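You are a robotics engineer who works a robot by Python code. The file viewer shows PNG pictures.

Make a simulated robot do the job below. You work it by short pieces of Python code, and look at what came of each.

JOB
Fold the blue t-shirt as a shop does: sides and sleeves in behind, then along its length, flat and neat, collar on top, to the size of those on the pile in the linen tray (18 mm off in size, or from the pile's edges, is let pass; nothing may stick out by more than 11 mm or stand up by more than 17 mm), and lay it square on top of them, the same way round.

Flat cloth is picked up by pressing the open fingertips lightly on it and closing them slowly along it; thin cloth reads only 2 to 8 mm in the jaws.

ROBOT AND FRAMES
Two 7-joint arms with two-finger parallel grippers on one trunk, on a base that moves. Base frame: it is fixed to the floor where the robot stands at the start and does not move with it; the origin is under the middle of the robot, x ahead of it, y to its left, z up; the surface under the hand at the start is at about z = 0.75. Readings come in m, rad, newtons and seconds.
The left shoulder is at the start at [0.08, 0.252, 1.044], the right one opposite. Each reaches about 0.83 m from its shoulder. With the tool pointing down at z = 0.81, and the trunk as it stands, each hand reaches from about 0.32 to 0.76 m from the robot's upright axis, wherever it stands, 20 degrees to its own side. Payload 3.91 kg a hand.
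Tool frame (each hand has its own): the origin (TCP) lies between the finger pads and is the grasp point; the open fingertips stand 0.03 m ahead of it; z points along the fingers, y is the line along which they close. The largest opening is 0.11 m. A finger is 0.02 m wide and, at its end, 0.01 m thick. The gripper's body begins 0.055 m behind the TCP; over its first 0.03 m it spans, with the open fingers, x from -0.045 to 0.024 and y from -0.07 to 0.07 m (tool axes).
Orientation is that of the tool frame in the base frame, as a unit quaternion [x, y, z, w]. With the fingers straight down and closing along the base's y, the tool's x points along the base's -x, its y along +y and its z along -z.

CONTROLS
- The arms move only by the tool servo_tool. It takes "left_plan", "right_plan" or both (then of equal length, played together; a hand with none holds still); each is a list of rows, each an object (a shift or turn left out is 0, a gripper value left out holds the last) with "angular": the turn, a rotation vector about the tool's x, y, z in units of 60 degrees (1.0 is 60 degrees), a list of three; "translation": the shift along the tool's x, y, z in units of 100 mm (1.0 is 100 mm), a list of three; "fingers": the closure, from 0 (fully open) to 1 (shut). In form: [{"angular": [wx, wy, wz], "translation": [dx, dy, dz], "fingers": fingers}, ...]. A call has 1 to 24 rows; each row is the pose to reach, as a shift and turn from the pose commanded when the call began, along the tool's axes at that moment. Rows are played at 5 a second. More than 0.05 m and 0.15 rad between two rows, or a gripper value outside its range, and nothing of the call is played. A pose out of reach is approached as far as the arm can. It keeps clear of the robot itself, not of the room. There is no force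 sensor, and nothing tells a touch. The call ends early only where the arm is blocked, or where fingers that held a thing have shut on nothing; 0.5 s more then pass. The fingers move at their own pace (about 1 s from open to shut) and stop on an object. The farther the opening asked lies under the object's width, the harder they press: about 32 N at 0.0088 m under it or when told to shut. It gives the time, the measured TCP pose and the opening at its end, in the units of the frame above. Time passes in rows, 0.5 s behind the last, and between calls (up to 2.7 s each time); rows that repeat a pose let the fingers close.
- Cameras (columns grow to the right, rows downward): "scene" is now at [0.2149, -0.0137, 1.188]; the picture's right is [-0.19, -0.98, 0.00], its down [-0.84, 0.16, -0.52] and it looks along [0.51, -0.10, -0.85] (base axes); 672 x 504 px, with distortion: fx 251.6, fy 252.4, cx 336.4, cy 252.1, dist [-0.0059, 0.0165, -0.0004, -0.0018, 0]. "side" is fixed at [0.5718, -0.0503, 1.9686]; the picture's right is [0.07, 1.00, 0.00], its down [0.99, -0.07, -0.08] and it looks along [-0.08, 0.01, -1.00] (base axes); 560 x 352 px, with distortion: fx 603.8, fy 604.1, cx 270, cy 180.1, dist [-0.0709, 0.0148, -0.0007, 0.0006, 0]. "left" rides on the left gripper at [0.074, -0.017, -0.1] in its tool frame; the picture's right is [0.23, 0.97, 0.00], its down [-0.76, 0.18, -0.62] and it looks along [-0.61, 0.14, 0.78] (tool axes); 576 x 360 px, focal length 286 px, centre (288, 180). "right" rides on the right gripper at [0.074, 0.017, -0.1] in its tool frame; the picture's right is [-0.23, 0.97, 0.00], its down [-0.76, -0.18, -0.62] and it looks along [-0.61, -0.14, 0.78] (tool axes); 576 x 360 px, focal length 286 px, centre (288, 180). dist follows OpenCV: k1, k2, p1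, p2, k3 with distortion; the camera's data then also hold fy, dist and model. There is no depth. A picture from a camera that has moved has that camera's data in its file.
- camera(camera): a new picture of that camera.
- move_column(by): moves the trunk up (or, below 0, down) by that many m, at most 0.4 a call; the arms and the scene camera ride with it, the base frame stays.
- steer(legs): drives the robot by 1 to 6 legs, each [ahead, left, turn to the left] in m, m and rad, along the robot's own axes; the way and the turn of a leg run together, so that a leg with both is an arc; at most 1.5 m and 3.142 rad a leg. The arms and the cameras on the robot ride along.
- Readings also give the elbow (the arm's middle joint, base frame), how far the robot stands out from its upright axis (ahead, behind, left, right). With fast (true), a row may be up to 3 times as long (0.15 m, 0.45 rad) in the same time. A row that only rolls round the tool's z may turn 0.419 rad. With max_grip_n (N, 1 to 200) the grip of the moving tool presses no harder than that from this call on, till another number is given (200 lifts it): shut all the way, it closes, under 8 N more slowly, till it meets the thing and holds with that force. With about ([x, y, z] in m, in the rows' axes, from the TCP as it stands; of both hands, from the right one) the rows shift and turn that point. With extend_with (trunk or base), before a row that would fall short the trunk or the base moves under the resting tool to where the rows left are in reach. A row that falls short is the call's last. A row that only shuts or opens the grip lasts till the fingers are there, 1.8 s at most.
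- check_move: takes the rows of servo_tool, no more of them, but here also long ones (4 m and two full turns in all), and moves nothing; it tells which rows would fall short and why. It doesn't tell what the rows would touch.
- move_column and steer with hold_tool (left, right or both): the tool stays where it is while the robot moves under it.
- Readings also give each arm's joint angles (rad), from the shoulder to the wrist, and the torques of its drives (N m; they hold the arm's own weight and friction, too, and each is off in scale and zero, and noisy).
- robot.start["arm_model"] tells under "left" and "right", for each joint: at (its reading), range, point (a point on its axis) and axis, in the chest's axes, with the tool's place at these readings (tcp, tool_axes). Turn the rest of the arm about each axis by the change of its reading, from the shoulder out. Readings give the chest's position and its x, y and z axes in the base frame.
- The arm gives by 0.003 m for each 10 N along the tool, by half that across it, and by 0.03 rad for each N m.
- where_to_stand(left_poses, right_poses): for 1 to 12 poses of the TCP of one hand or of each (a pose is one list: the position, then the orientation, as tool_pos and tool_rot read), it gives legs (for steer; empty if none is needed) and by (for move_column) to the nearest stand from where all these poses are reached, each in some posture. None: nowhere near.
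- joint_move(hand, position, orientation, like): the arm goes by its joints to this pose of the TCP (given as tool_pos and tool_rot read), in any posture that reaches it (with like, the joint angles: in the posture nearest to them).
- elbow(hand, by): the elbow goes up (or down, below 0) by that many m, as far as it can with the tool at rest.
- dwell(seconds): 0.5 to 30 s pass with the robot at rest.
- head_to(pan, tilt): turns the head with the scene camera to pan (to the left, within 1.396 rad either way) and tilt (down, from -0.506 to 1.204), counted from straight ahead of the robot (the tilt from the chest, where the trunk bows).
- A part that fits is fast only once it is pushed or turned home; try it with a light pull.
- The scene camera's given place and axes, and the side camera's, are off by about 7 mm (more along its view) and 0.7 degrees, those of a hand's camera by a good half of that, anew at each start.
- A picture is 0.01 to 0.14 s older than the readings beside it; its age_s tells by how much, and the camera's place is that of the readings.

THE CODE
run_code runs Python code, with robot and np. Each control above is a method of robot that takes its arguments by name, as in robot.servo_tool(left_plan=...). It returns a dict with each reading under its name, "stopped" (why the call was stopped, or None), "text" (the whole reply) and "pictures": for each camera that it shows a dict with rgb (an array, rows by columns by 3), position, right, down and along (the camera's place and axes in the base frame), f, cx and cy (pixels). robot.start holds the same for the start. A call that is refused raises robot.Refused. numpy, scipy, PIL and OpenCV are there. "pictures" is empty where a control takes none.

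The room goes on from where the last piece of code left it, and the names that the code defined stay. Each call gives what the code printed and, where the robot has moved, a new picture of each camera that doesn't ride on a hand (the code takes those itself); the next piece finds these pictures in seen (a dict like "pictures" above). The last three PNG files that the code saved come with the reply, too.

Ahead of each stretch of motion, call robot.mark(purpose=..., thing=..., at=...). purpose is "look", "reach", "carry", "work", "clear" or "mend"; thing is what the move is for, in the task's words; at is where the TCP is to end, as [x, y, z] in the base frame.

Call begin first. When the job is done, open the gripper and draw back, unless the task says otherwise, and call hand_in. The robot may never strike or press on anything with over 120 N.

Request:
begin()

```text
The code runs in /workdir/runs/start0.
time_s: 0.0
left_tool_pos: [0.3975, 0.1716, 1.0168]
left_tool_rot: [-0.003, 1.0, 0.003, -0.003]
left_grip_width: 0.1101
left_joint angles: [2.599, 0.771, -1.539, 2.114, 2.028, -1.702, 1.382]
left_joint torques: [17.2, -3.52, 4.01, -4.68, 0.2, -0.06, -0.11]
left_elbow: [0.314, 0.4631, 1.1559]
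right_tool_pos: [0.3914, -0.1802, 1.0714]
right_tool_rot: [-0.002, 1.0, 0.003, 0.003]
right_grip_width: 0.1101
right_joint angles: [2.686, 0.778, -1.478, 2.044, -1.011, 1.789, -1.796]
right_joint torques: [13.96, -3.38, 5.56, -4.67, 0.14, -0.09, 0.18]
right_elbow: [0.3011, -0.4641, 1.177]
trunk travel left (down, up): [-0.305, 0.209]
robot x, y, heading: [0.0031, 0.0015, -0.001]
stands out: [0.44, 0.32, 0.53, 0.53]
chest position: [0.0632, 0.0, 1.0549]
chest axes: [[0.8354, 0.0, -0.5496], [0.0, 1.0, 0.0], [0.5496, 0.0, 0.8354]]
head pan, tilt: [-0.19, 1.025]
at 0 s; pictures: scene, side
```

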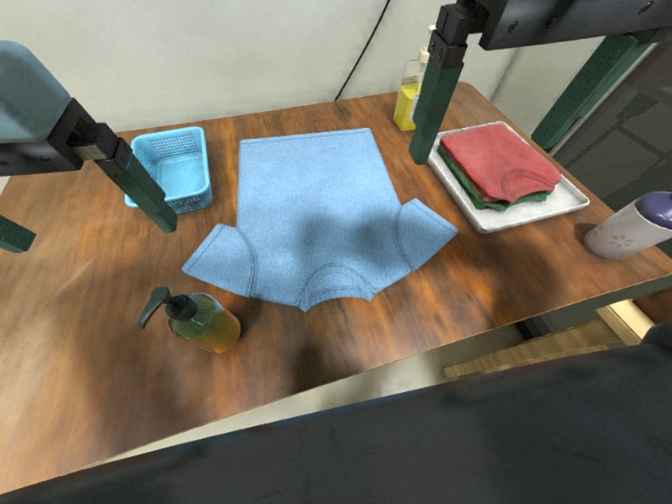

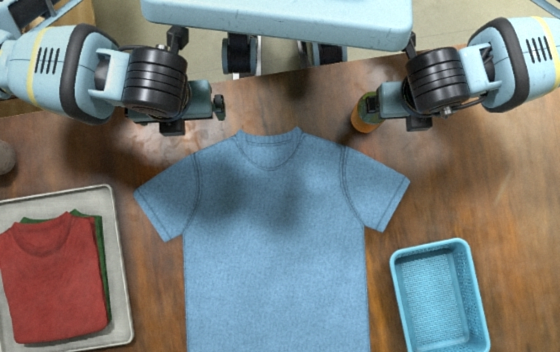

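```python
import os, json
from PIL import Image
print(robot.start.keys())
for k,v in robot.start.items():
    if k not in('pictures','text'): print(k, v)
for k,p in robot.start['pictures'].items():
    print(k,{a:(b if a!='rgb' else b.shape) for a,b in p.items()})
print(os.listdir('.'))
S0=robot.start['pictures']
Image.fromarray(S0['scene']['rgb']).resize((1680,1260),Image.LANCZOS).save('a.png')
Image.fromarray(S0['side']['rgb']).resize((1680,1056),Image.LANCZOS).save('b.png')
```

```text
dict_keys(['stopped', 'text', 'time_s', 'left_tool_pos', 'left_tool_rot', 'left_grip_width', 'left_joint angles', 'left_joint torques', 'left_elbow', 'right_tool_pos', 'right_tool_rot', 'right_grip_width', 'right_joint angles', 'right_joint torques', 'right_elbow', 'trunk travel left (down, up)', 'robot x, y, heading', 'stands out', 'chest position', 'chest axes', 'head pan, tilt', 'pictures', 'arm_model'])
stopped None
time_s 0.0
left_tool_pos [0.3975, 0.1716, 1.0168]
left_tool_rot [-0.003, 1.0, 0.003, -0.003]
left_grip_width 0.1101
left_joint angles [2.599, 0.771, -1.539, 2.114, 2.028, -1.702, 1.382]
left_joint torques [17.2, -3.52, 4.01, -4.68, 0.2, -0.06, -0.11]
left_elbow [0.314, 0.4631, 1.1559]
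right_tool_pos [0.3914, -0.1802, 1.0714]
right_tool_rot [-0.002, 1.0, 0.003, 0.003]
right_grip_width 0.1101
right_joint angles [2.686, 0.778, -1.478, 2.044, -1.011, 1.789, -1.796]
right_joint torques [13.96, -3.38, 5.56, -4.67, 0.14, -0.09, 0.18]
right_elbow [0.3011, -0.4641, 1.177]
trunk travel left (down, up) [-0.305, 0.209]
robot x, y, heading [0.0031, 0.0015, -0.001]
stands out [0.44, 0.32, 0.53, 0.53]
chest position [0.0632, 0.0, 1.0549]
chest axes [[0.8354, 0.0, -0.5496], [0.0, 1.0, 0.0], [0.5496, 0.0, 0.8354]]
head pan, tilt [-0.19, 1.025]
arm_model {'left': {'at': [2.5981, 0.77178, -1.53868, 2.11447, 2.02807, -1.70152, 1.3816], 'range': [[-1.15192, 2.96706], [-0.40143, 2.56563], [-2.56563, 2.56563], [0.03491, 2.51327], [-2.86234, 2.86234], [-2.00713, 2.00713], [-3.00197, 3.00197]], 'point': [[0.02, 0.182, 0.0], [0.02, 0.252, 0.0], [0.057, 0.3216, 0.0612], [0.1533, 0.4626, 0.2225], [0.1772, 0.3737, 0.2682], [0.1967, 0.1703, 0.3116], [0.2266, 0.1707, 0.2654]], 'axis': [[0.0, -1.0, 0.0], [-0.8559, 0.0, 0.5172], [-0.3706, -0.6974, -0.6134], [0.867, -0.0231, -0.4977], [-0.0933, 0.9738, -0.2076], [-0.8219, -0.193, -0.5359], [-0.545, -0.0073, 0.8384]], 'slides': [False, False, False, False, False, False, False], 'tcp': [0.3002, 0.1717, 0.1523], 'tool_axes': [[-0.8384, -0.0051, -0.545], [-0.0082, 1.0, 0.0033], [0.545, 0.0073, -0.8384]]}, 'right': {'at': [2.68659, 0.77789, -1.4776, 2.04343, -1.01002, 1.78984, -1.79629], 'range': [[-1.15192, 2.96706], [-0.40143, 2.56563], [-2.56563, 2.56563], [0.03491, 2.51327], [-2.86234, 2.86234], [-2.00713, 2.00713], [-3.00197, 3.00197]], 'point': [[0.02, -0.182, 0.0], [0.02, -0.252, 0.0], [0.0513, -0.3221, 0.0639], [0.1309, -0.4643, 0.233], [0.1478, -0.3798, 0.2891], [0.1596, -0.1812, 0.3526], [0.19, -0.1809, 0.3068]], 'axis': [[0.0, -1.0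, 0.0], [0.8983, 0.0, -0.4394], [0.3131, -0.7018, 0.64], [-0.9231, -0.0663, 0.3788], [0.0563, 0.951, 0.3039], [-0.8131, 0.2203, -0.5388], [0.5533, 0.005, -0.833]], 'slides': [False, False, False, False, False, False, False], 'tcp': [0.2647, -0.1802, 0.1943], 'tool_axes': [[-0.833, -0.0033, -0.5533], [-0.0055, 1.0, 0.0023], [0.5533, 0.005, -0.833]]}}
scene {'position': array([ 0.2149, -0.0137,  1.188 ]), 'right': array([-0.1889, -0.982 ,  0.    ]), 'down': array([-0.8395,  0.1614, -0.5189]), 'along': array([ 0.5095, -0.098 , -0.8549]), 'f': 251.6, 'cx': 336.4, 'cy': 252.1, 'fy': 252.4, 'dist': array([-0.0059,  0.0165, -0.0004, -0.0018,  0.    ]), 'model': 'radial', 'age_s': 0.027, 'rgb': (504, 672, 3)}
right {'position': array([ 0.3165, -0.1631,  1.1715]), 'right': array([0.2235, 0.9747, 0.0058]), 'down': array([ 0.7591, -0.1779,  0.6262]), 'along': array([ 0.6113, -0.1355, -0.7796]), 'f': 286.4, 'cx': 288.0, 'cy': 180.0, 'age_s': 0.037, 'rgb': (360, 576, 3)}
left {'position': array([0.3246, 0.1524, 1.117 ]), 'right': array([-0.2325,  0.9726,  0.008 ]), 'down': array([0.7635, 0.1774, 0.6209]), 'along': array([ 0.6024,  0.1505, -0.7839]), 'f': 286.4, 'cx': 288.0, 'cy': 180.0, 'age_s': 0.035, 'rgb': (360, 576, 3)}
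side {'position': array([ 0.5718, -0.0503,  1.9686]), 'right': array([0.0682, 0.9977, 0.    ]), 'down': array([ 0.9943, -0.068 , -0.0816]), 'along': array([-0.0814,  0.0056, -0.9967]), 'f': 603.8, 'cx': 270.0, 'cy': 180.1, 'fy': 604.1, 'dist': array([-0.0709,  0.0148, -0.0007,  0.0006,  0.    ]), 'model': 'radial', 'age_s': 0.073, 'rgb': (352, 560, 3)}
['now.json', '.link', '.new', '.mark', '.shown', 'printed.txt', 'pics']
at 0 s; pictures: a.png, b.png
```

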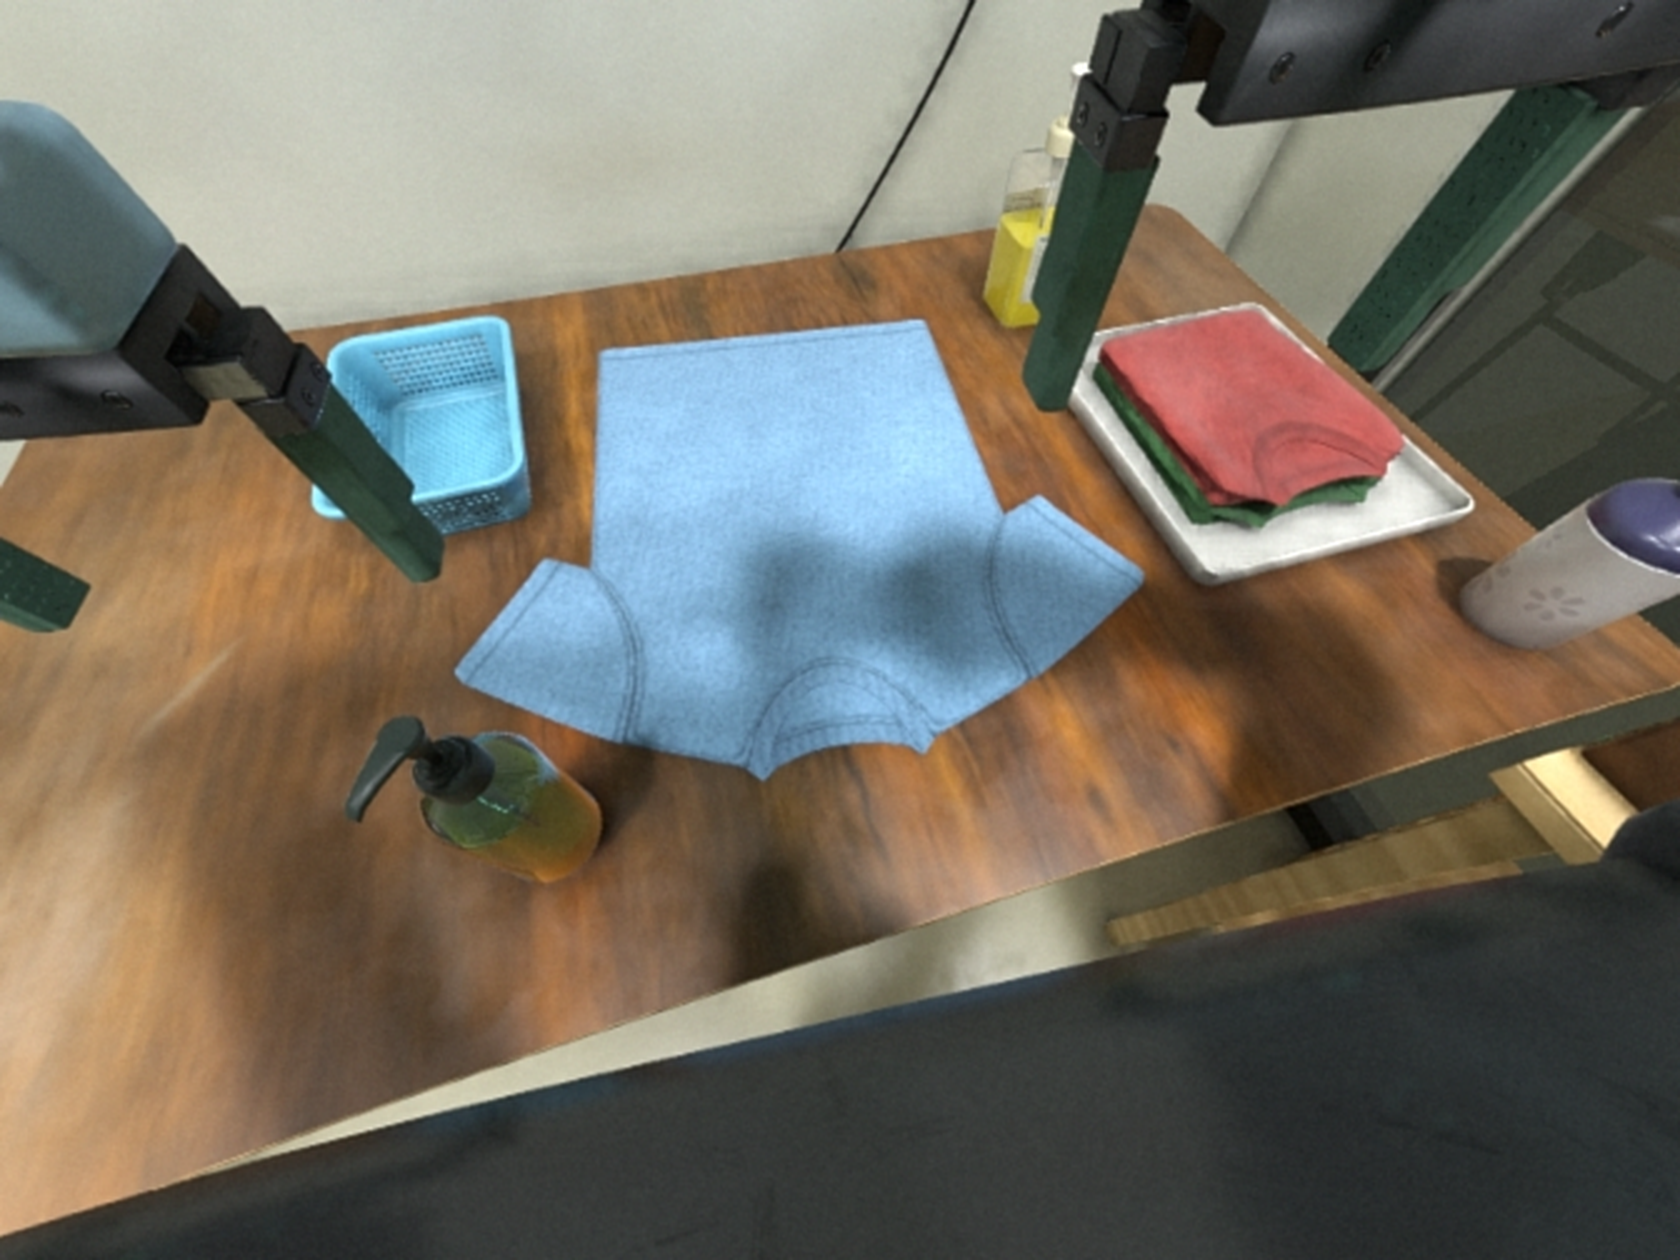

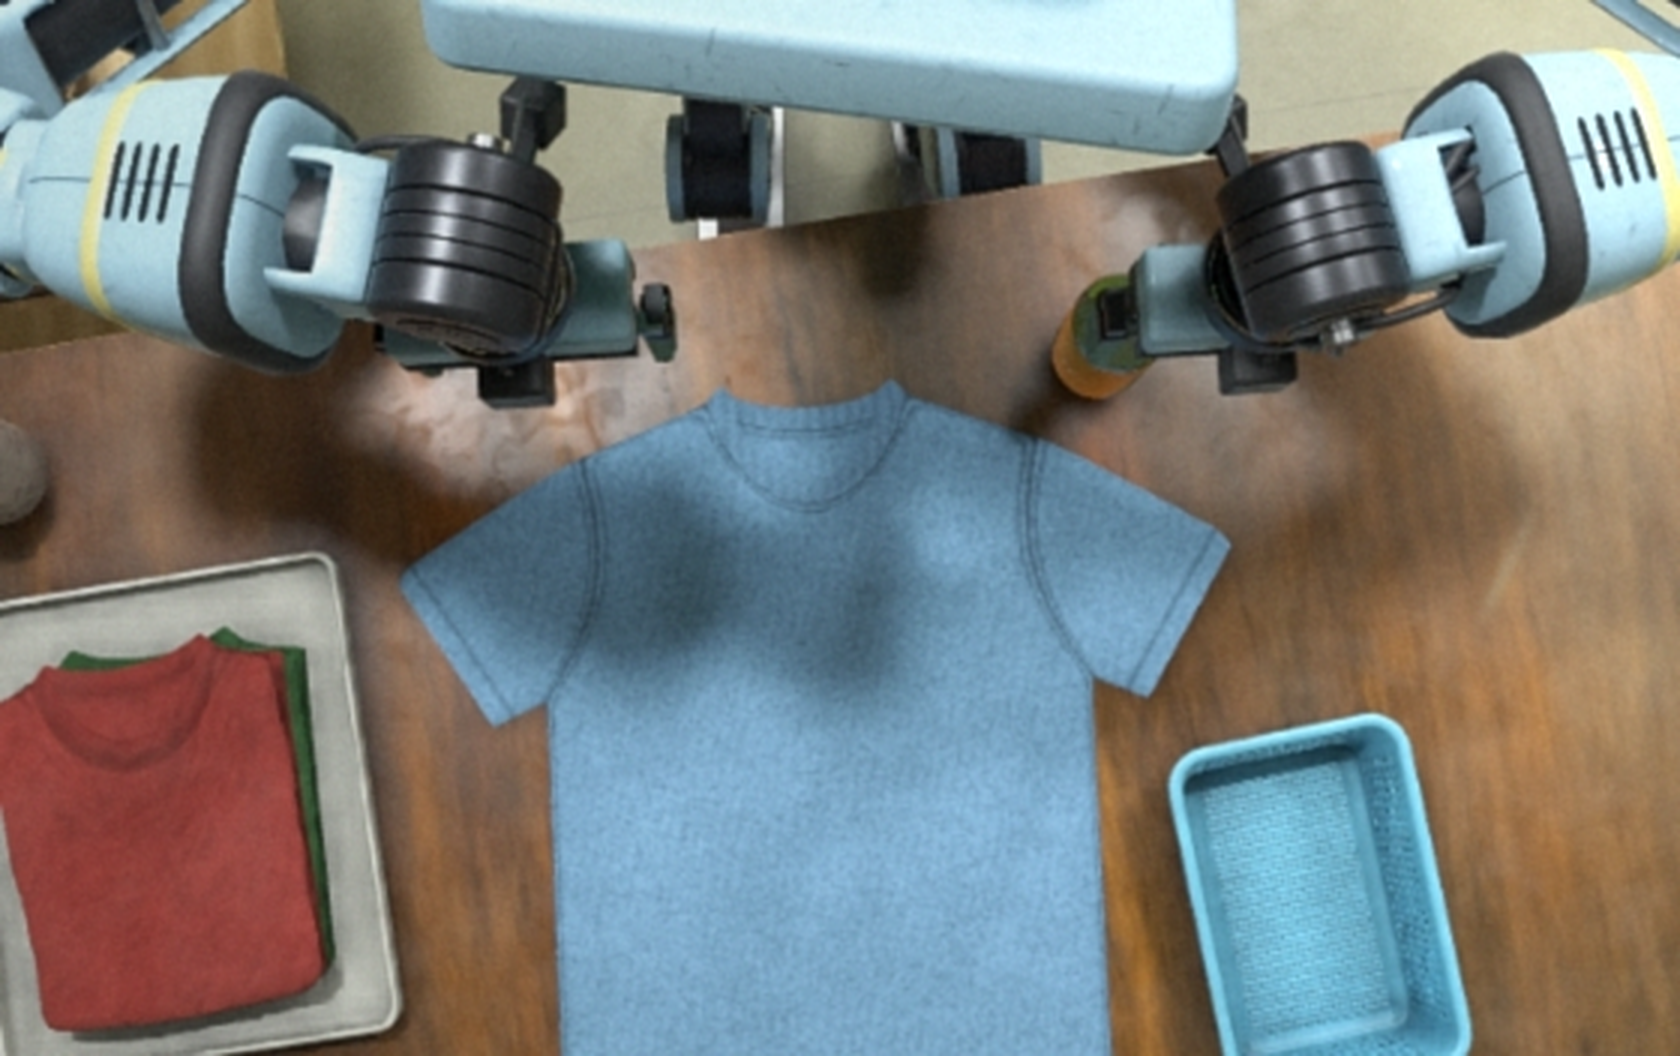

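```python
import cv2
from PIL import ImageDraw
from scipy.spatial.transform import Rotation as Rot
def Kd(p):
    K=np.array([[p['f'],0,p['cx']],[0,p.get('fy',p['f']),p['cy']],[0,0,1.]])
    d=np.array(p.get('dist',np.zeros(5)),float)
    return K,d
def Rc(p):
    R=np.array([p['right'],p['down'],p['along']],float)
    u,s,vt=np.linalg.svd(R); return u@vt
def proj(p,P):
    P=np.asarray(P,float); sh=P.shape[:-1]
    Q=(P.reshape(-1,3)-p['position'])@Rc(p).T
    K,d=Kd(p)
    z=np.maximum(Q[:,2],1e-3)
    x=Q[:,0]/z;y=Q[:,1]/z;r2=x*x+y*y
    rad=1+d[0]*r2+d[1]*r2*r2+d[4]*r2**3
    xd=x*rad+2*d[2]*x*y+d[3]*(r2+2*x*x); yd=y*rad+d[2]*(r2+2*y*y)+2*d[3]*x*y
    return np.stack([K[0,0]*xd+K[0,2],K[1,1]*yd+K[1,2]],-1).reshape(sh+(2,))
def ray(p,uv):
    K,d=Kd(p)
    n=cv2.undistortPoints(np.array(uv,float).reshape(-1,1,2),K,d).reshape(-1,2)
    D=np.c_[n,np.ones(len(n))]@Rc(p)
    return D/np.linalg.norm(D,axis=1,keepdims=True)
def back(p,uv,z=0.75):
    D=ray(p,uv); t=(z-p['position'][2])/D[:,2]
    return p['position']+D*t[:,None]
def tri(obs):
    A=np.zeros((3,3));b=np.zeros(3)
    for p,uv in obs:
        d=ray(p,uv)[0];M=np.eye(3)-np.outer(d,d);A+=M;b+=M@p['position']
    X=np.linalg.solve(A,b)
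    return X,[np.round(proj(p,X)-uv,1) for p,uv in obs]
def ortho(p,z=0.75,x=(0.2,0.95),y=(-0.7,0.45),s=1400,grid=0.05,name=None,pts=None):
    # picture: up = +x, left = +y
    W=int((y[1]-y[0])*s);H=int((x[1]-x[0])*s)
    yy=y[1]-(np.arange(W)+.5)/s; xx=x[1]-(np.arange(H)+.5)/s
    X,Y=np.meshgrid(xx,yy,indexing='ij')
    uv=proj(p,np.stack([X,Y,np.full_like(X,z)],-1)).astype(np.float32)
    im=cv2.remap(p['rgb'],uv[...,0],uv[...,1],cv2.INTER_CUBIC)
    I=Image.fromarray(im);d=ImageDraw.Draw(I,'RGBA')
    if grid:
        for gx in np.arange(np.ceil(x[0]/grid)*grid,x[1],grid):
            v=(x[1]-gx)*s; d.line([(0,v),(W,v)],fill=(255,255,255,70)); d.text((2,v),'%.2f'%gx,fill=(255,255,0,255))
        for gy in np.arange(np.ceil(y[0]/grid)*grid,y[1],grid):
            u=(y[1]-gy)*s; d.line([(u,0),(u,H)],fill=(255,255,255,70)); d.text((u+2,2),'%.2f'%gy,fill=(255,255,0,255))
    if pts is not None:
        for q in pts:
            u=(y[1]-q[1])*s;v=(x[1]-q[0])*s; d.ellipse([u-3,v-3,u+3,v+3],outline=(255,0,255,255))
    if name: I.save(name)
    return I
ortho(S0['scene'],name='a.png');ortho(S0['side'],name='b.png')
im=np.vstack([S0['left']['rgb'],S0['right']['rgb']]);Image.fromarray(im).resize((1152,1440),Image.LANCZOS).save('c.png')
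```

```text
at 0 s; pictures: a.png, b.png, c.png
```

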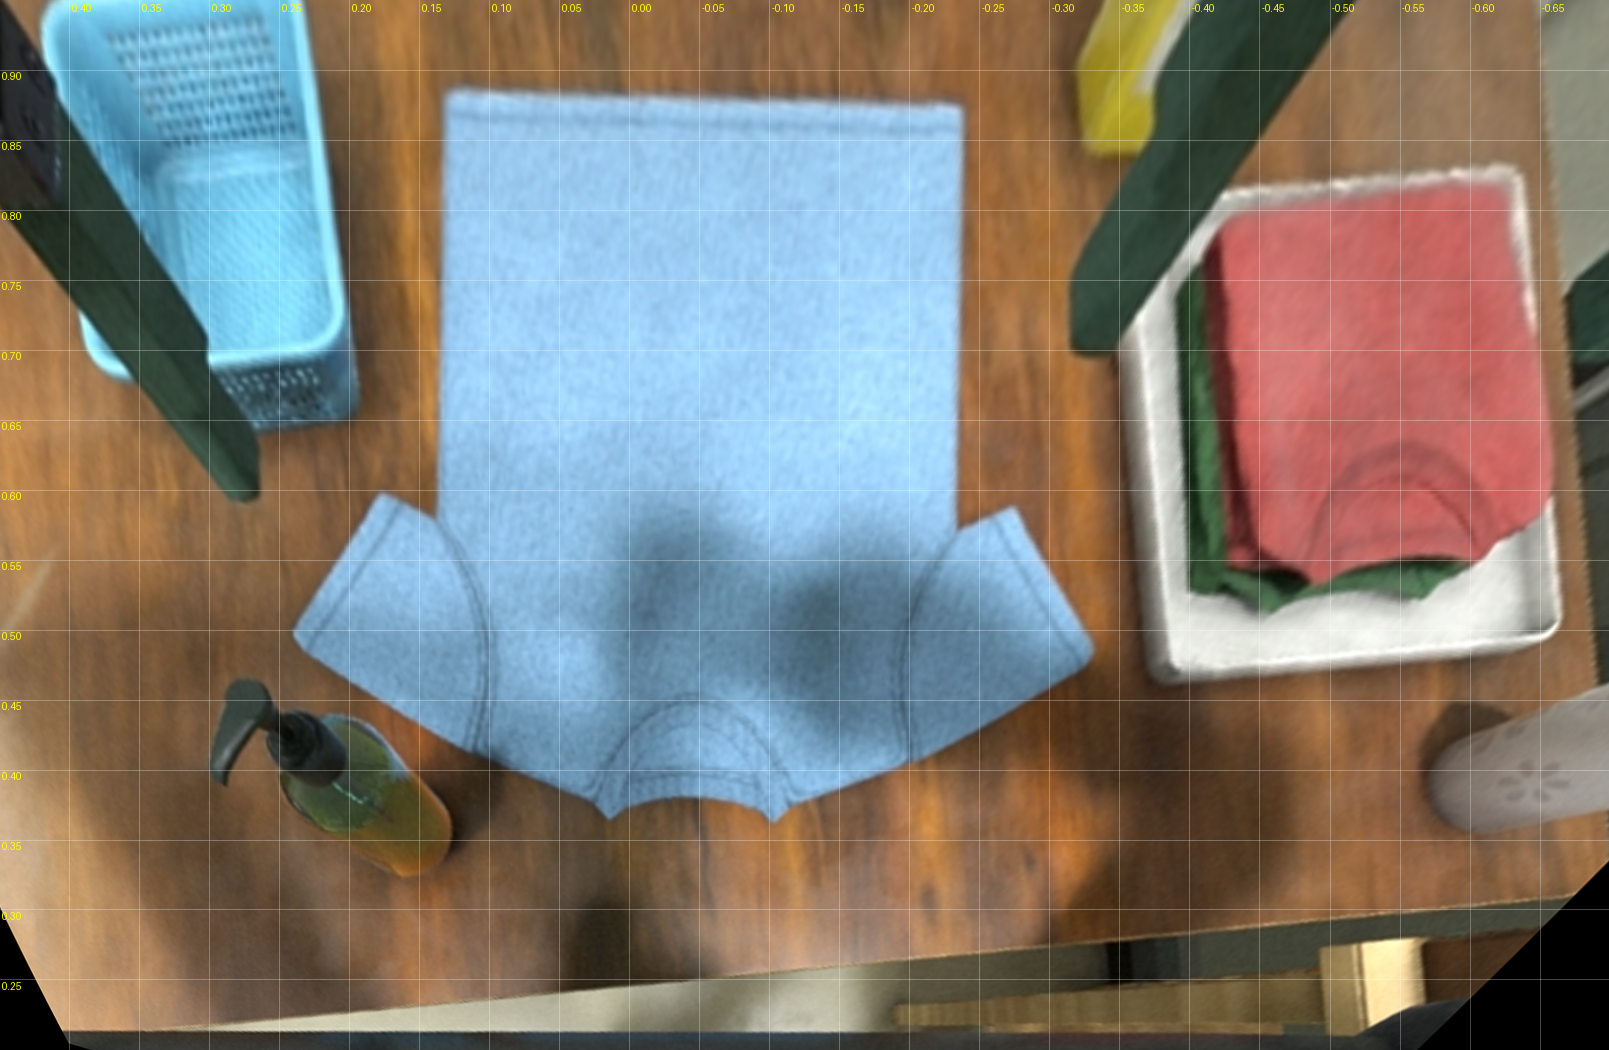

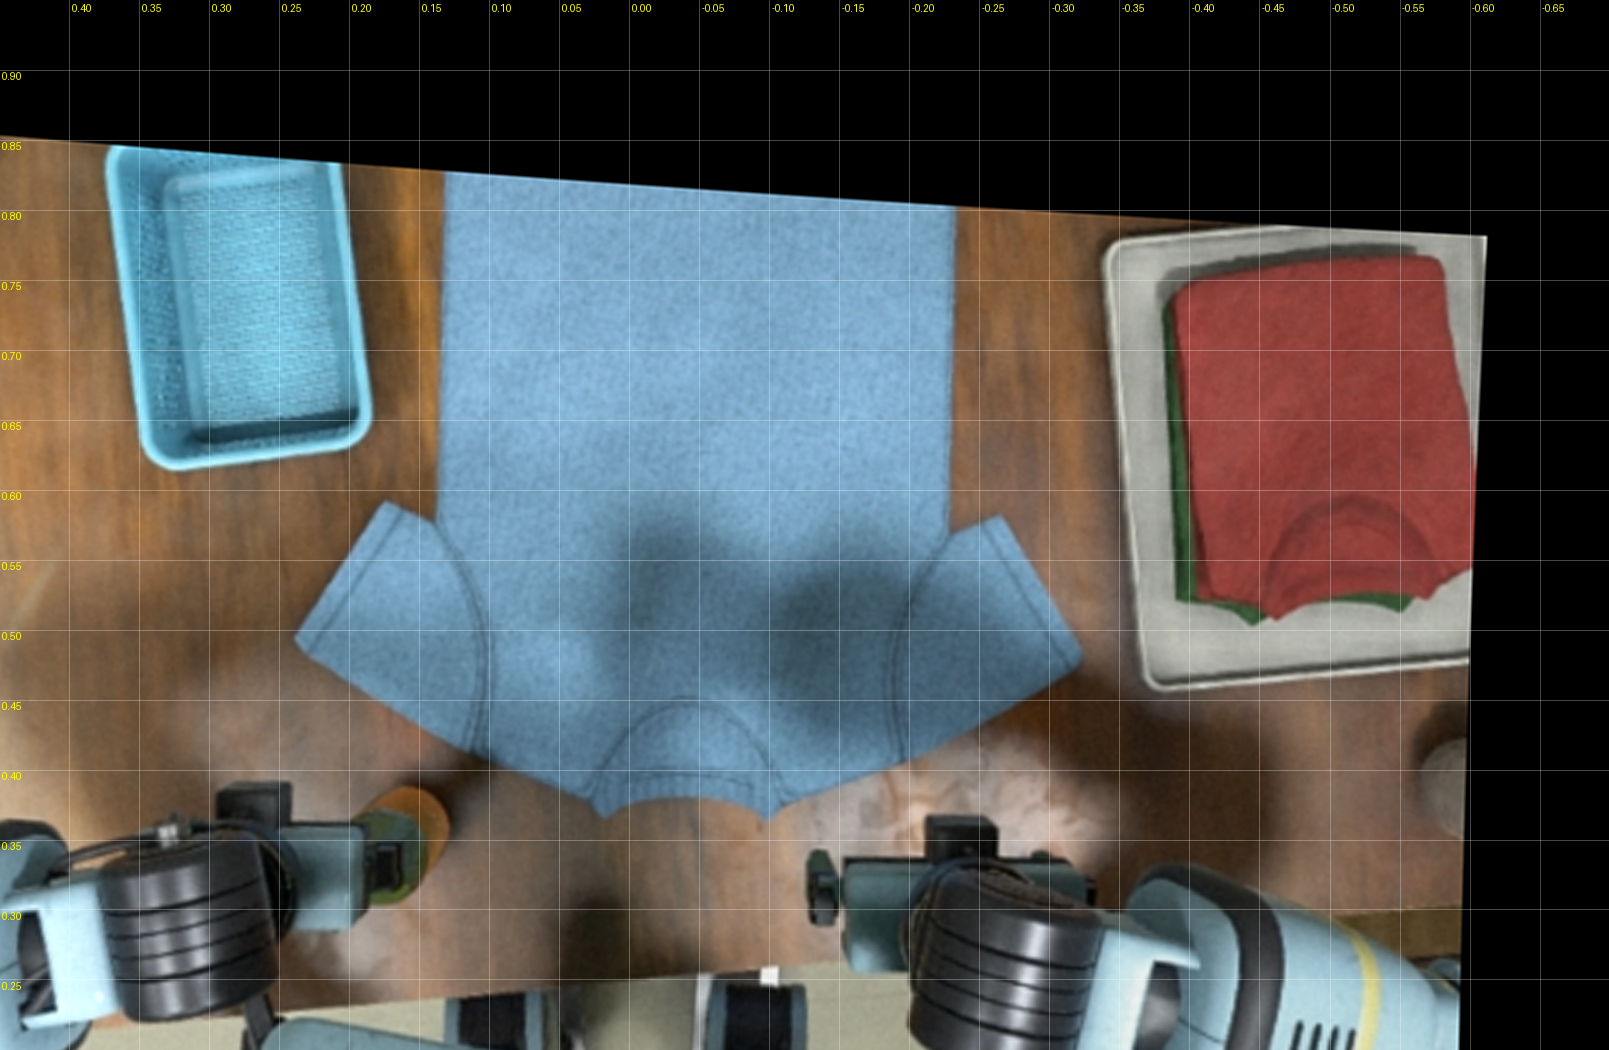

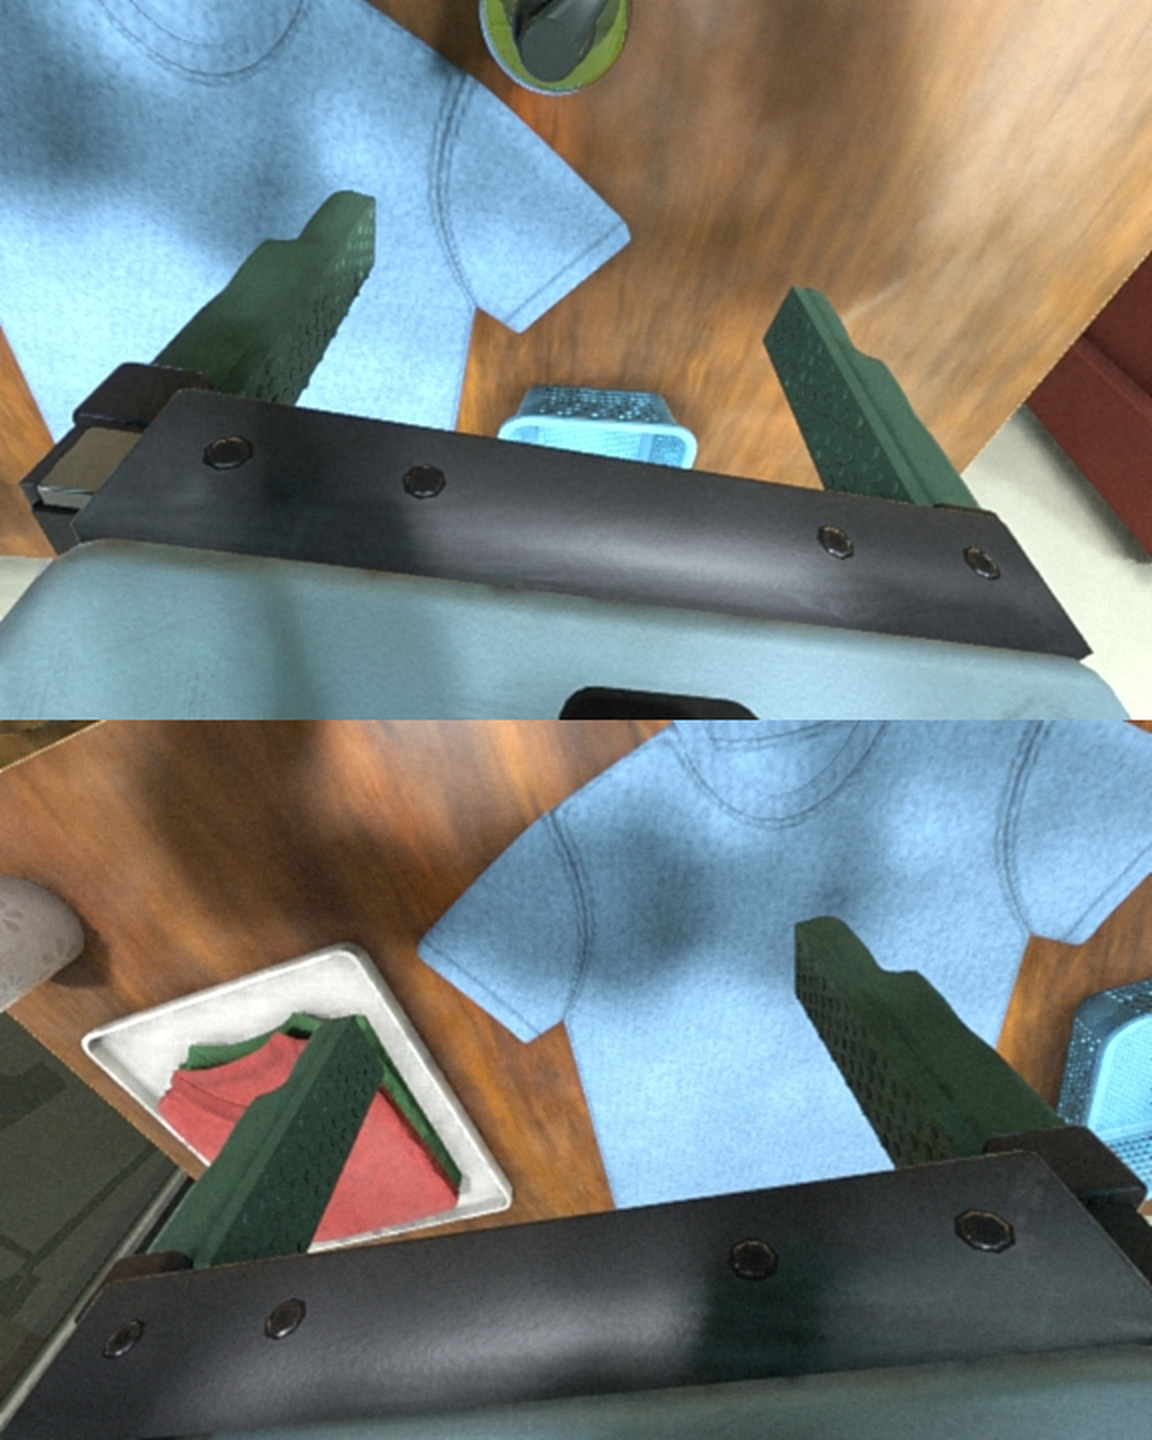

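```python
def avg(cam,n=6):
    ps=[robot.camera(camera=cam)['pictures'][cam] for i in range(n)]
    p=dict(ps[-1]); p['rgb']=np.mean([q['rgb'].astype(float) for q in ps],0).round().astype(np.uint8); return p
A={c:avg(c) for c in ['scene','side','left','right']}
def enh(I,lo=1,hi=99):
    a=np.asarray(I).astype(float); g=a.mean(2); l,h=np.percentile(g,[lo,hi]); return Image.fromarray(np.clip((a-l)/(h-l)*255,0,255).astype(np.uint8))
ims=[ortho(A[c],x=(0.35,0.5),y=(-0.145,0.055),s=4000,grid=0) for c in ['scene','side','left','right']]
Image.fromarray(np.vstack([np.hstack([np.asarray(i) for i in ims[:2]]),np.hstack([np.asarray(i) for i in ims[2:]])])).save('a.png')
ims=[ortho(A[c],z=0.785,x=(0.45,0.8),y=(-0.65,-0.33),s=2400,grid=0.05) for c in ['scene','side']]
Image.fromarray(np.hstack([np.asarray(i) for i in ims])).save('b.png')
```

```text
at 0 s; pictures: a.png, b.png
```

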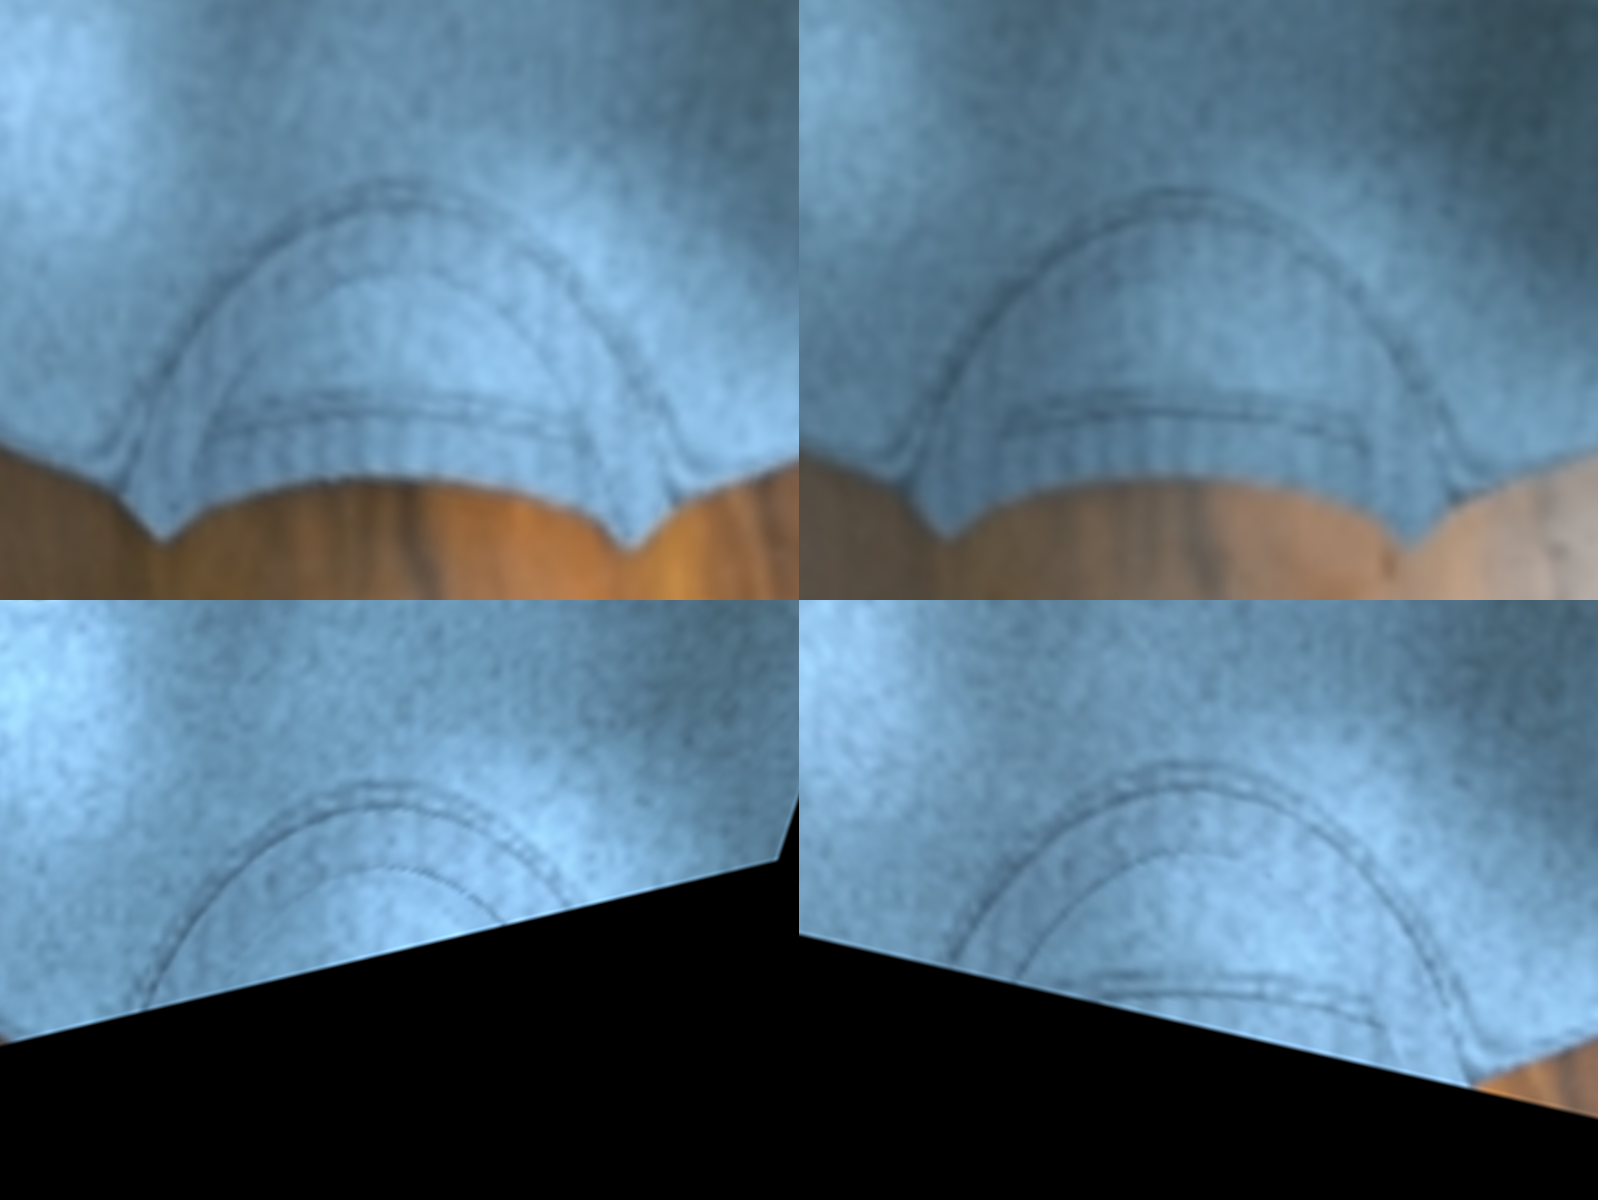

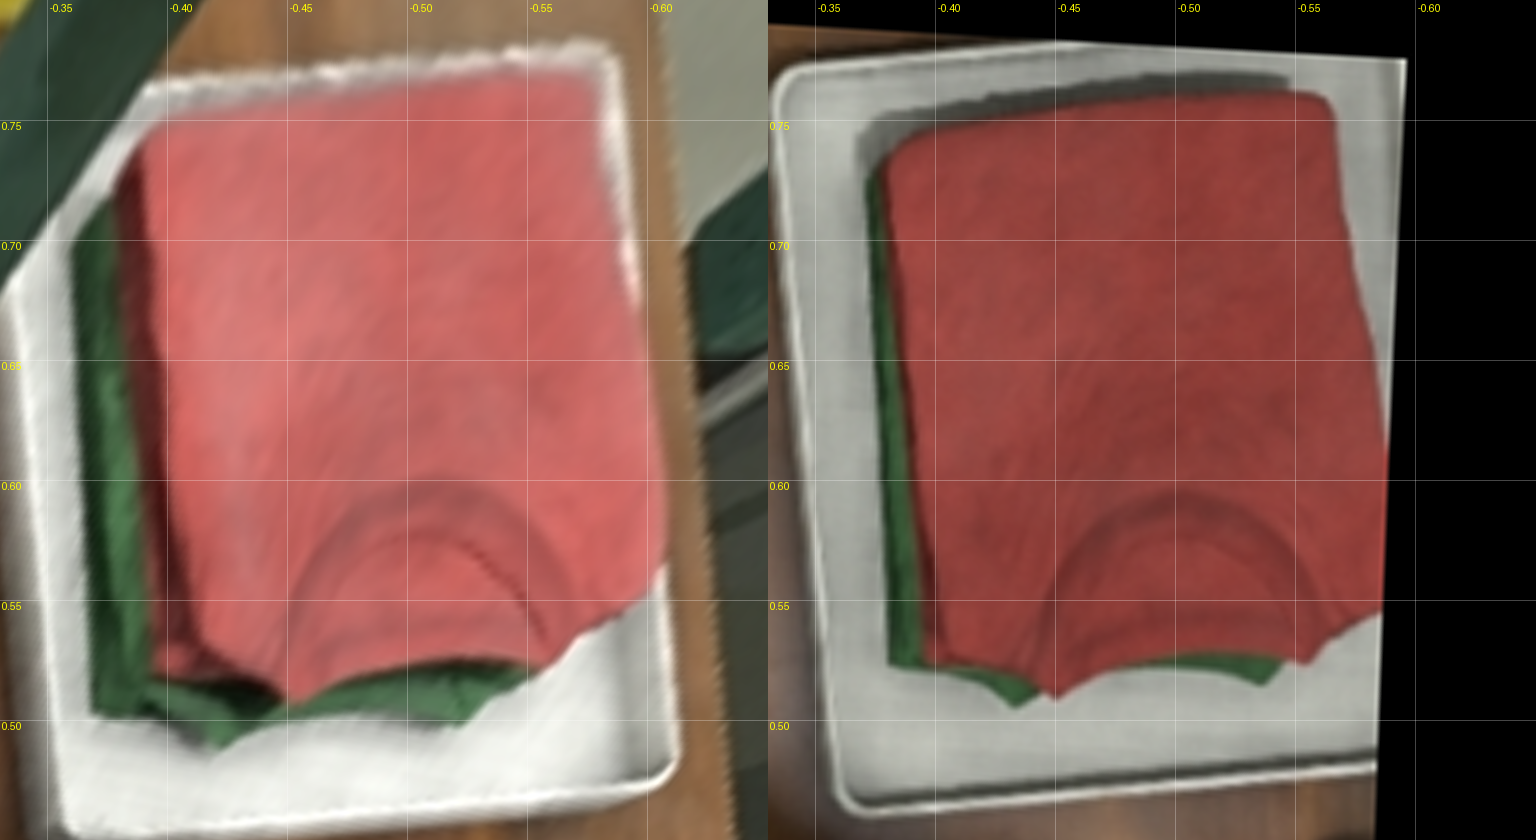

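```python
import time
def crop(p,box,k=6,name=None,step=10):
    x0,y0,x1,y1=box
    I=Image.fromarray(p['rgb']).crop(box).resize(((x1-x0)*k,(y1-y0)*k),Image.BICUBIC)
    d=ImageDraw.Draw(I,'RGBA')
    for u in range((x0//step+1)*step,x1,step):
        X=(u-x0+.5)*k; d.line([(X,0),(X,I.size[1])],fill=(255,255,255,45)); d.text((X+1,0),str(u),fill=(255,255,0,255))
    for v in range((y0//step+1)*step,y1,step):
        Y=(v-y0+.5)*k; d.line([(0,Y),(I.size[0],Y)],fill=(255,255,255,45)); d.text((0,Y+1),str(v),fill=(255,255,0,255))
    if name:I.save(name)
    return I
def bluemask(rgb):
    a=rgb.astype(float); return (a[...,2]-a[...,0])/(a.sum(2)+1)*3
# shirt outline from each camera
def outline(p,z=0.752,x=(0.25,0.95),y=(-0.4,0.3),s=1000,thr=0.0):
    im=np.asarray(ortho(p,z,x,y,s,grid=0)); m=(bluemask(im)>thr+0.02).astype(np.uint8)
    n,l,st,c=cv2.connectedComponentsWithStats(m); i=1+np.argmax(st[1:,4])
    cs,_=cv2.findContours((l==i).astype(np.uint8),cv2.RETR_EXTERNAL,cv2.CHAIN_APPROX_NONE)
    c=max(cs,key=len); ap=cv2.approxPolyDP(c,3,True)[:,0]
    f=lambda q:np.c_[x[1]-(q[:,1]+.5)/s,y[1]-(q[:,0]+.5)/s]
    return f(c[:,0]),f(ap)
for c in A:
    print(c,np.round(outline(A[c])[1],3).tolist())
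crop(A['scene'],(110,260,270,370),8,'a.png'); crop(A['left'],(200,0,380,180),6,'b.png'); crop(A['scene'],(380,10,672,290),5,'c.png',20)
```

```text
scene [[0.88, 0.129], [0.583, 0.136], [0.579, 0.142], [0.594, 0.17], [0.592, 0.18], [0.5, 0.238], [0.492, 0.238], [0.482, 0.23], [0.412, 0.118], [0.379, 0.034], [0.364, 0.016], [0.376, -0.012], [0.379, -0.058], [0.372, -0.089], [0.363, -0.104], [0.375, -0.118], [0.418, -0.229], [0.476, -0.325], [0.489, -0.327], [0.581, -0.276], [0.584, -0.268], [0.571, -0.24], [0.573, -0.232], [0.864, -0.236], [0.871, -0.232], [0.884, 0.112]]
side [[0.827, 0.131], [0.58, 0.138], [0.578, 0.144], [0.591, 0.17], [0.588, 0.178], [0.497, 0.238], [0.489, 0.238], [0.48, 0.227], [0.418, 0.128], [0.38, 0.037], [0.366, 0.02], [0.377, -0.007], [0.38, -0.054], [0.373, -0.085], [0.364, -0.096], [0.375, -0.111], [0.414, -0.216], [0.472, -0.319], [0.485, -0.323], [0.576, -0.27], [0.581, -0.26], [0.57, -0.234], [0.573, -0.228], [0.802, -0.232]]
left [[0.95, 0.3], [0.626, 0.3], [0.624, 0.282], [0.638, 0.198], [0.646, 0.19], [0.672, 0.186], [0.688, 0.174], [0.712, 0.172], [0.716, 0.165], [0.712, 0.133], [0.574, 0.136], [0.587, 0.174], [0.496, 0.232], [0.484, 0.23], [0.42, 0.128], [0.388, 0.054], [0.434, -0.138], [0.672, -0.217], [0.81, -0.215], [0.808, -0.208], [0.878, -0.266], [0.92, -0.266], [0.924, -0.26], [0.918, -0.254], [0.924, -0.25], [0.93, -0.254], [0.926, -0.25], [0.932, -0.246], [0.924, -0.233], [0.95, -0.242]]
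right [[0.95, 0.3], [0.924, 0.3], [0.928, 0.273], [0.934, 0.27], [0.902, 0.25], [0.904, 0.248], [0.866, 0.22], [0.869, 0.217], [0.859, 0.21], [0.872, 0.208], [0.861, 0.202], [0.86, 0.198], [0.868, 0.198], [0.856, 0.184], [0.867, 0.184], [0.859, 0.178], [0.862, 0.169], [0.855, 0.167], [0.858, 0.161], [0.853, 0.152], [0.862, 0.16], [0.865, 0.156], [0.859, 0.148], [0.854, 0.15], [0.853, 0.144], [0.86, 0.139], [0.849, 0.133], [0.858, 0.129], [0.855, 0.12], [0.865, 0.124], [0.864, 0.118], [0.87, 0.118], [0.867, 0.113], [0.858, 0.115], [0.856, 0.111], [0.874, 0.113], [0.864, 0.106], [0.854, 0.107], [0.872, 0.099], [0.855, 0.086], [0.858, 0.08], [0.853, 0.069], [0.822, 0.069], [0.822, 0.074], [0.808, 0.069], [0.796, 0.074], [0.782, 0.071], [0.776, 0.064], [0.778, 0.062], [0.764, 0.051], [0.784, 0.069], [0.806, 0.069], [0.806, 0.066], [0.813, 0.066], [0.79, 0.057], [0.772, 0.045], [0.77, 0.049], [0.754, 0.046], [0.733, 0.03], [0.733, 0.036], [0.719, 0.035], [0.706, 0.024], [0.702, 0.027], [0.708, 0.037], [0.692, 0.028], [0.684, 0.036], [0.674, 0.033], [0.668, 0.027], [0.686, 0.032], [0.684, 0.021], [0.688, 0.019], [0.674, 0.014], [0.67, 0.007], [0.662, 0.009], [0.67, 0.016], [0.666, 0.019], [0.672, 0.019], [0.666, 0.025], [0.66, 0.011], [0.648, -0.001], [0.636, 0.004], [0.646, 0.005], [0.642, 0.011], [0.66, 0.024], [0.656, 0.028], [0.64, 0.027], [0.644, 0.037], [0.636, 0.036], [0.642, 0.042], [0.646, 0.04], [0.662, 0.051], [0.666, 0.047], [0.652, 0.038], [0.676, 0.043], [0.737, 0.082], [0.84, 0.137], [0.837, 0.158], [0.819, 0.154], [0.815, 0.158], [0.817, 0.168], [0.81, 0.17], [0.818, 0.19], [0.81, 0.196], [0.814, 0.214], [0.808, 0.224], [0.82, 0.238], [0.826, 0.252], [0.847, 0.269], [0.855, 0.269], [0.853, 0.275], [0.882, 0.3], [0.784, 0.3], [0.648, 0.252], [0.652, 0.217], [0.656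, 0.206], [0.664, 0.2], [0.788, 0.214], [0.772, 0.194], [0.702, 0.138], [0.584, 0.142], [0.6, 0.184], [0.551, 0.217], [0.452, 0.182], [0.44, 0.162], [0.377, -0.113], [0.418, -0.219], [0.481, -0.325], [0.496, -0.328], [0.588, -0.274], [0.592, -0.268], [0.579, -0.24], [0.58, -0.232], [0.838, -0.234], [0.85, -0.238], [0.849, -0.244], [0.856, -0.25], [0.85, -0.252], [0.857, -0.262], [0.861, -0.26], [0.857, -0.254], [0.861, -0.248], [0.872, -0.252], [0.866, -0.258], [0.88, -0.26], [0.878, -0.266], [0.874, -0.264], [0.865, -0.27], [0.856, -0.264], [0.86, -0.268], [0.857, -0.272], [0.865, -0.274], [0.86, -0.276], [0.892, -0.291], [0.9, -0.291], [0.892, -0.297], [0.896, -0.301], [0.894, -0.304], [0.88, -0.304], [0.882, -0.312], [0.888, -0.307], [0.902, -0.309], [0.898, -0.318], [0.888, -0.318], [0.888, -0.313], [0.882, -0.316], [0.892, -0.322], [0.882, -0.33], [0.888, -0.336], [0.898, -0.332], [0.9, -0.336], [0.896, -0.344], [0.894, -0.34], [0.88, -0.35], [0.894, -0.348], [0.898, -0.36], [0.892, -0.36], [0.888, -0.358], [0.89, -0.354], [0.882, -0.356], [0.888, -0.358], [0.882, -0.362], [0.89, -0.36], [0.898, -0.364], [0.894, -0.372], [0.884, -0.368], [0.894, -0.376], [0.89, -0.394], [0.894, -0.4], [0.904, -0.396], [0.912, -0.4], [0.914, -0.394], [0.918, -0.4], [0.95, -0.4], [0.95, -0.111], [0.936, -0.106], [0.926, -0.092], [0.936, -0.073], [0.95, -0.064], [0.95, 0.15], [0.932, 0.16], [0.934, 0.174], [0.95, 0.196], [0.95, 0.279], [0.936, 0.273], [0.95, 0.286]]
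at 0 s; pictures: a.png, b.png, c.png
```

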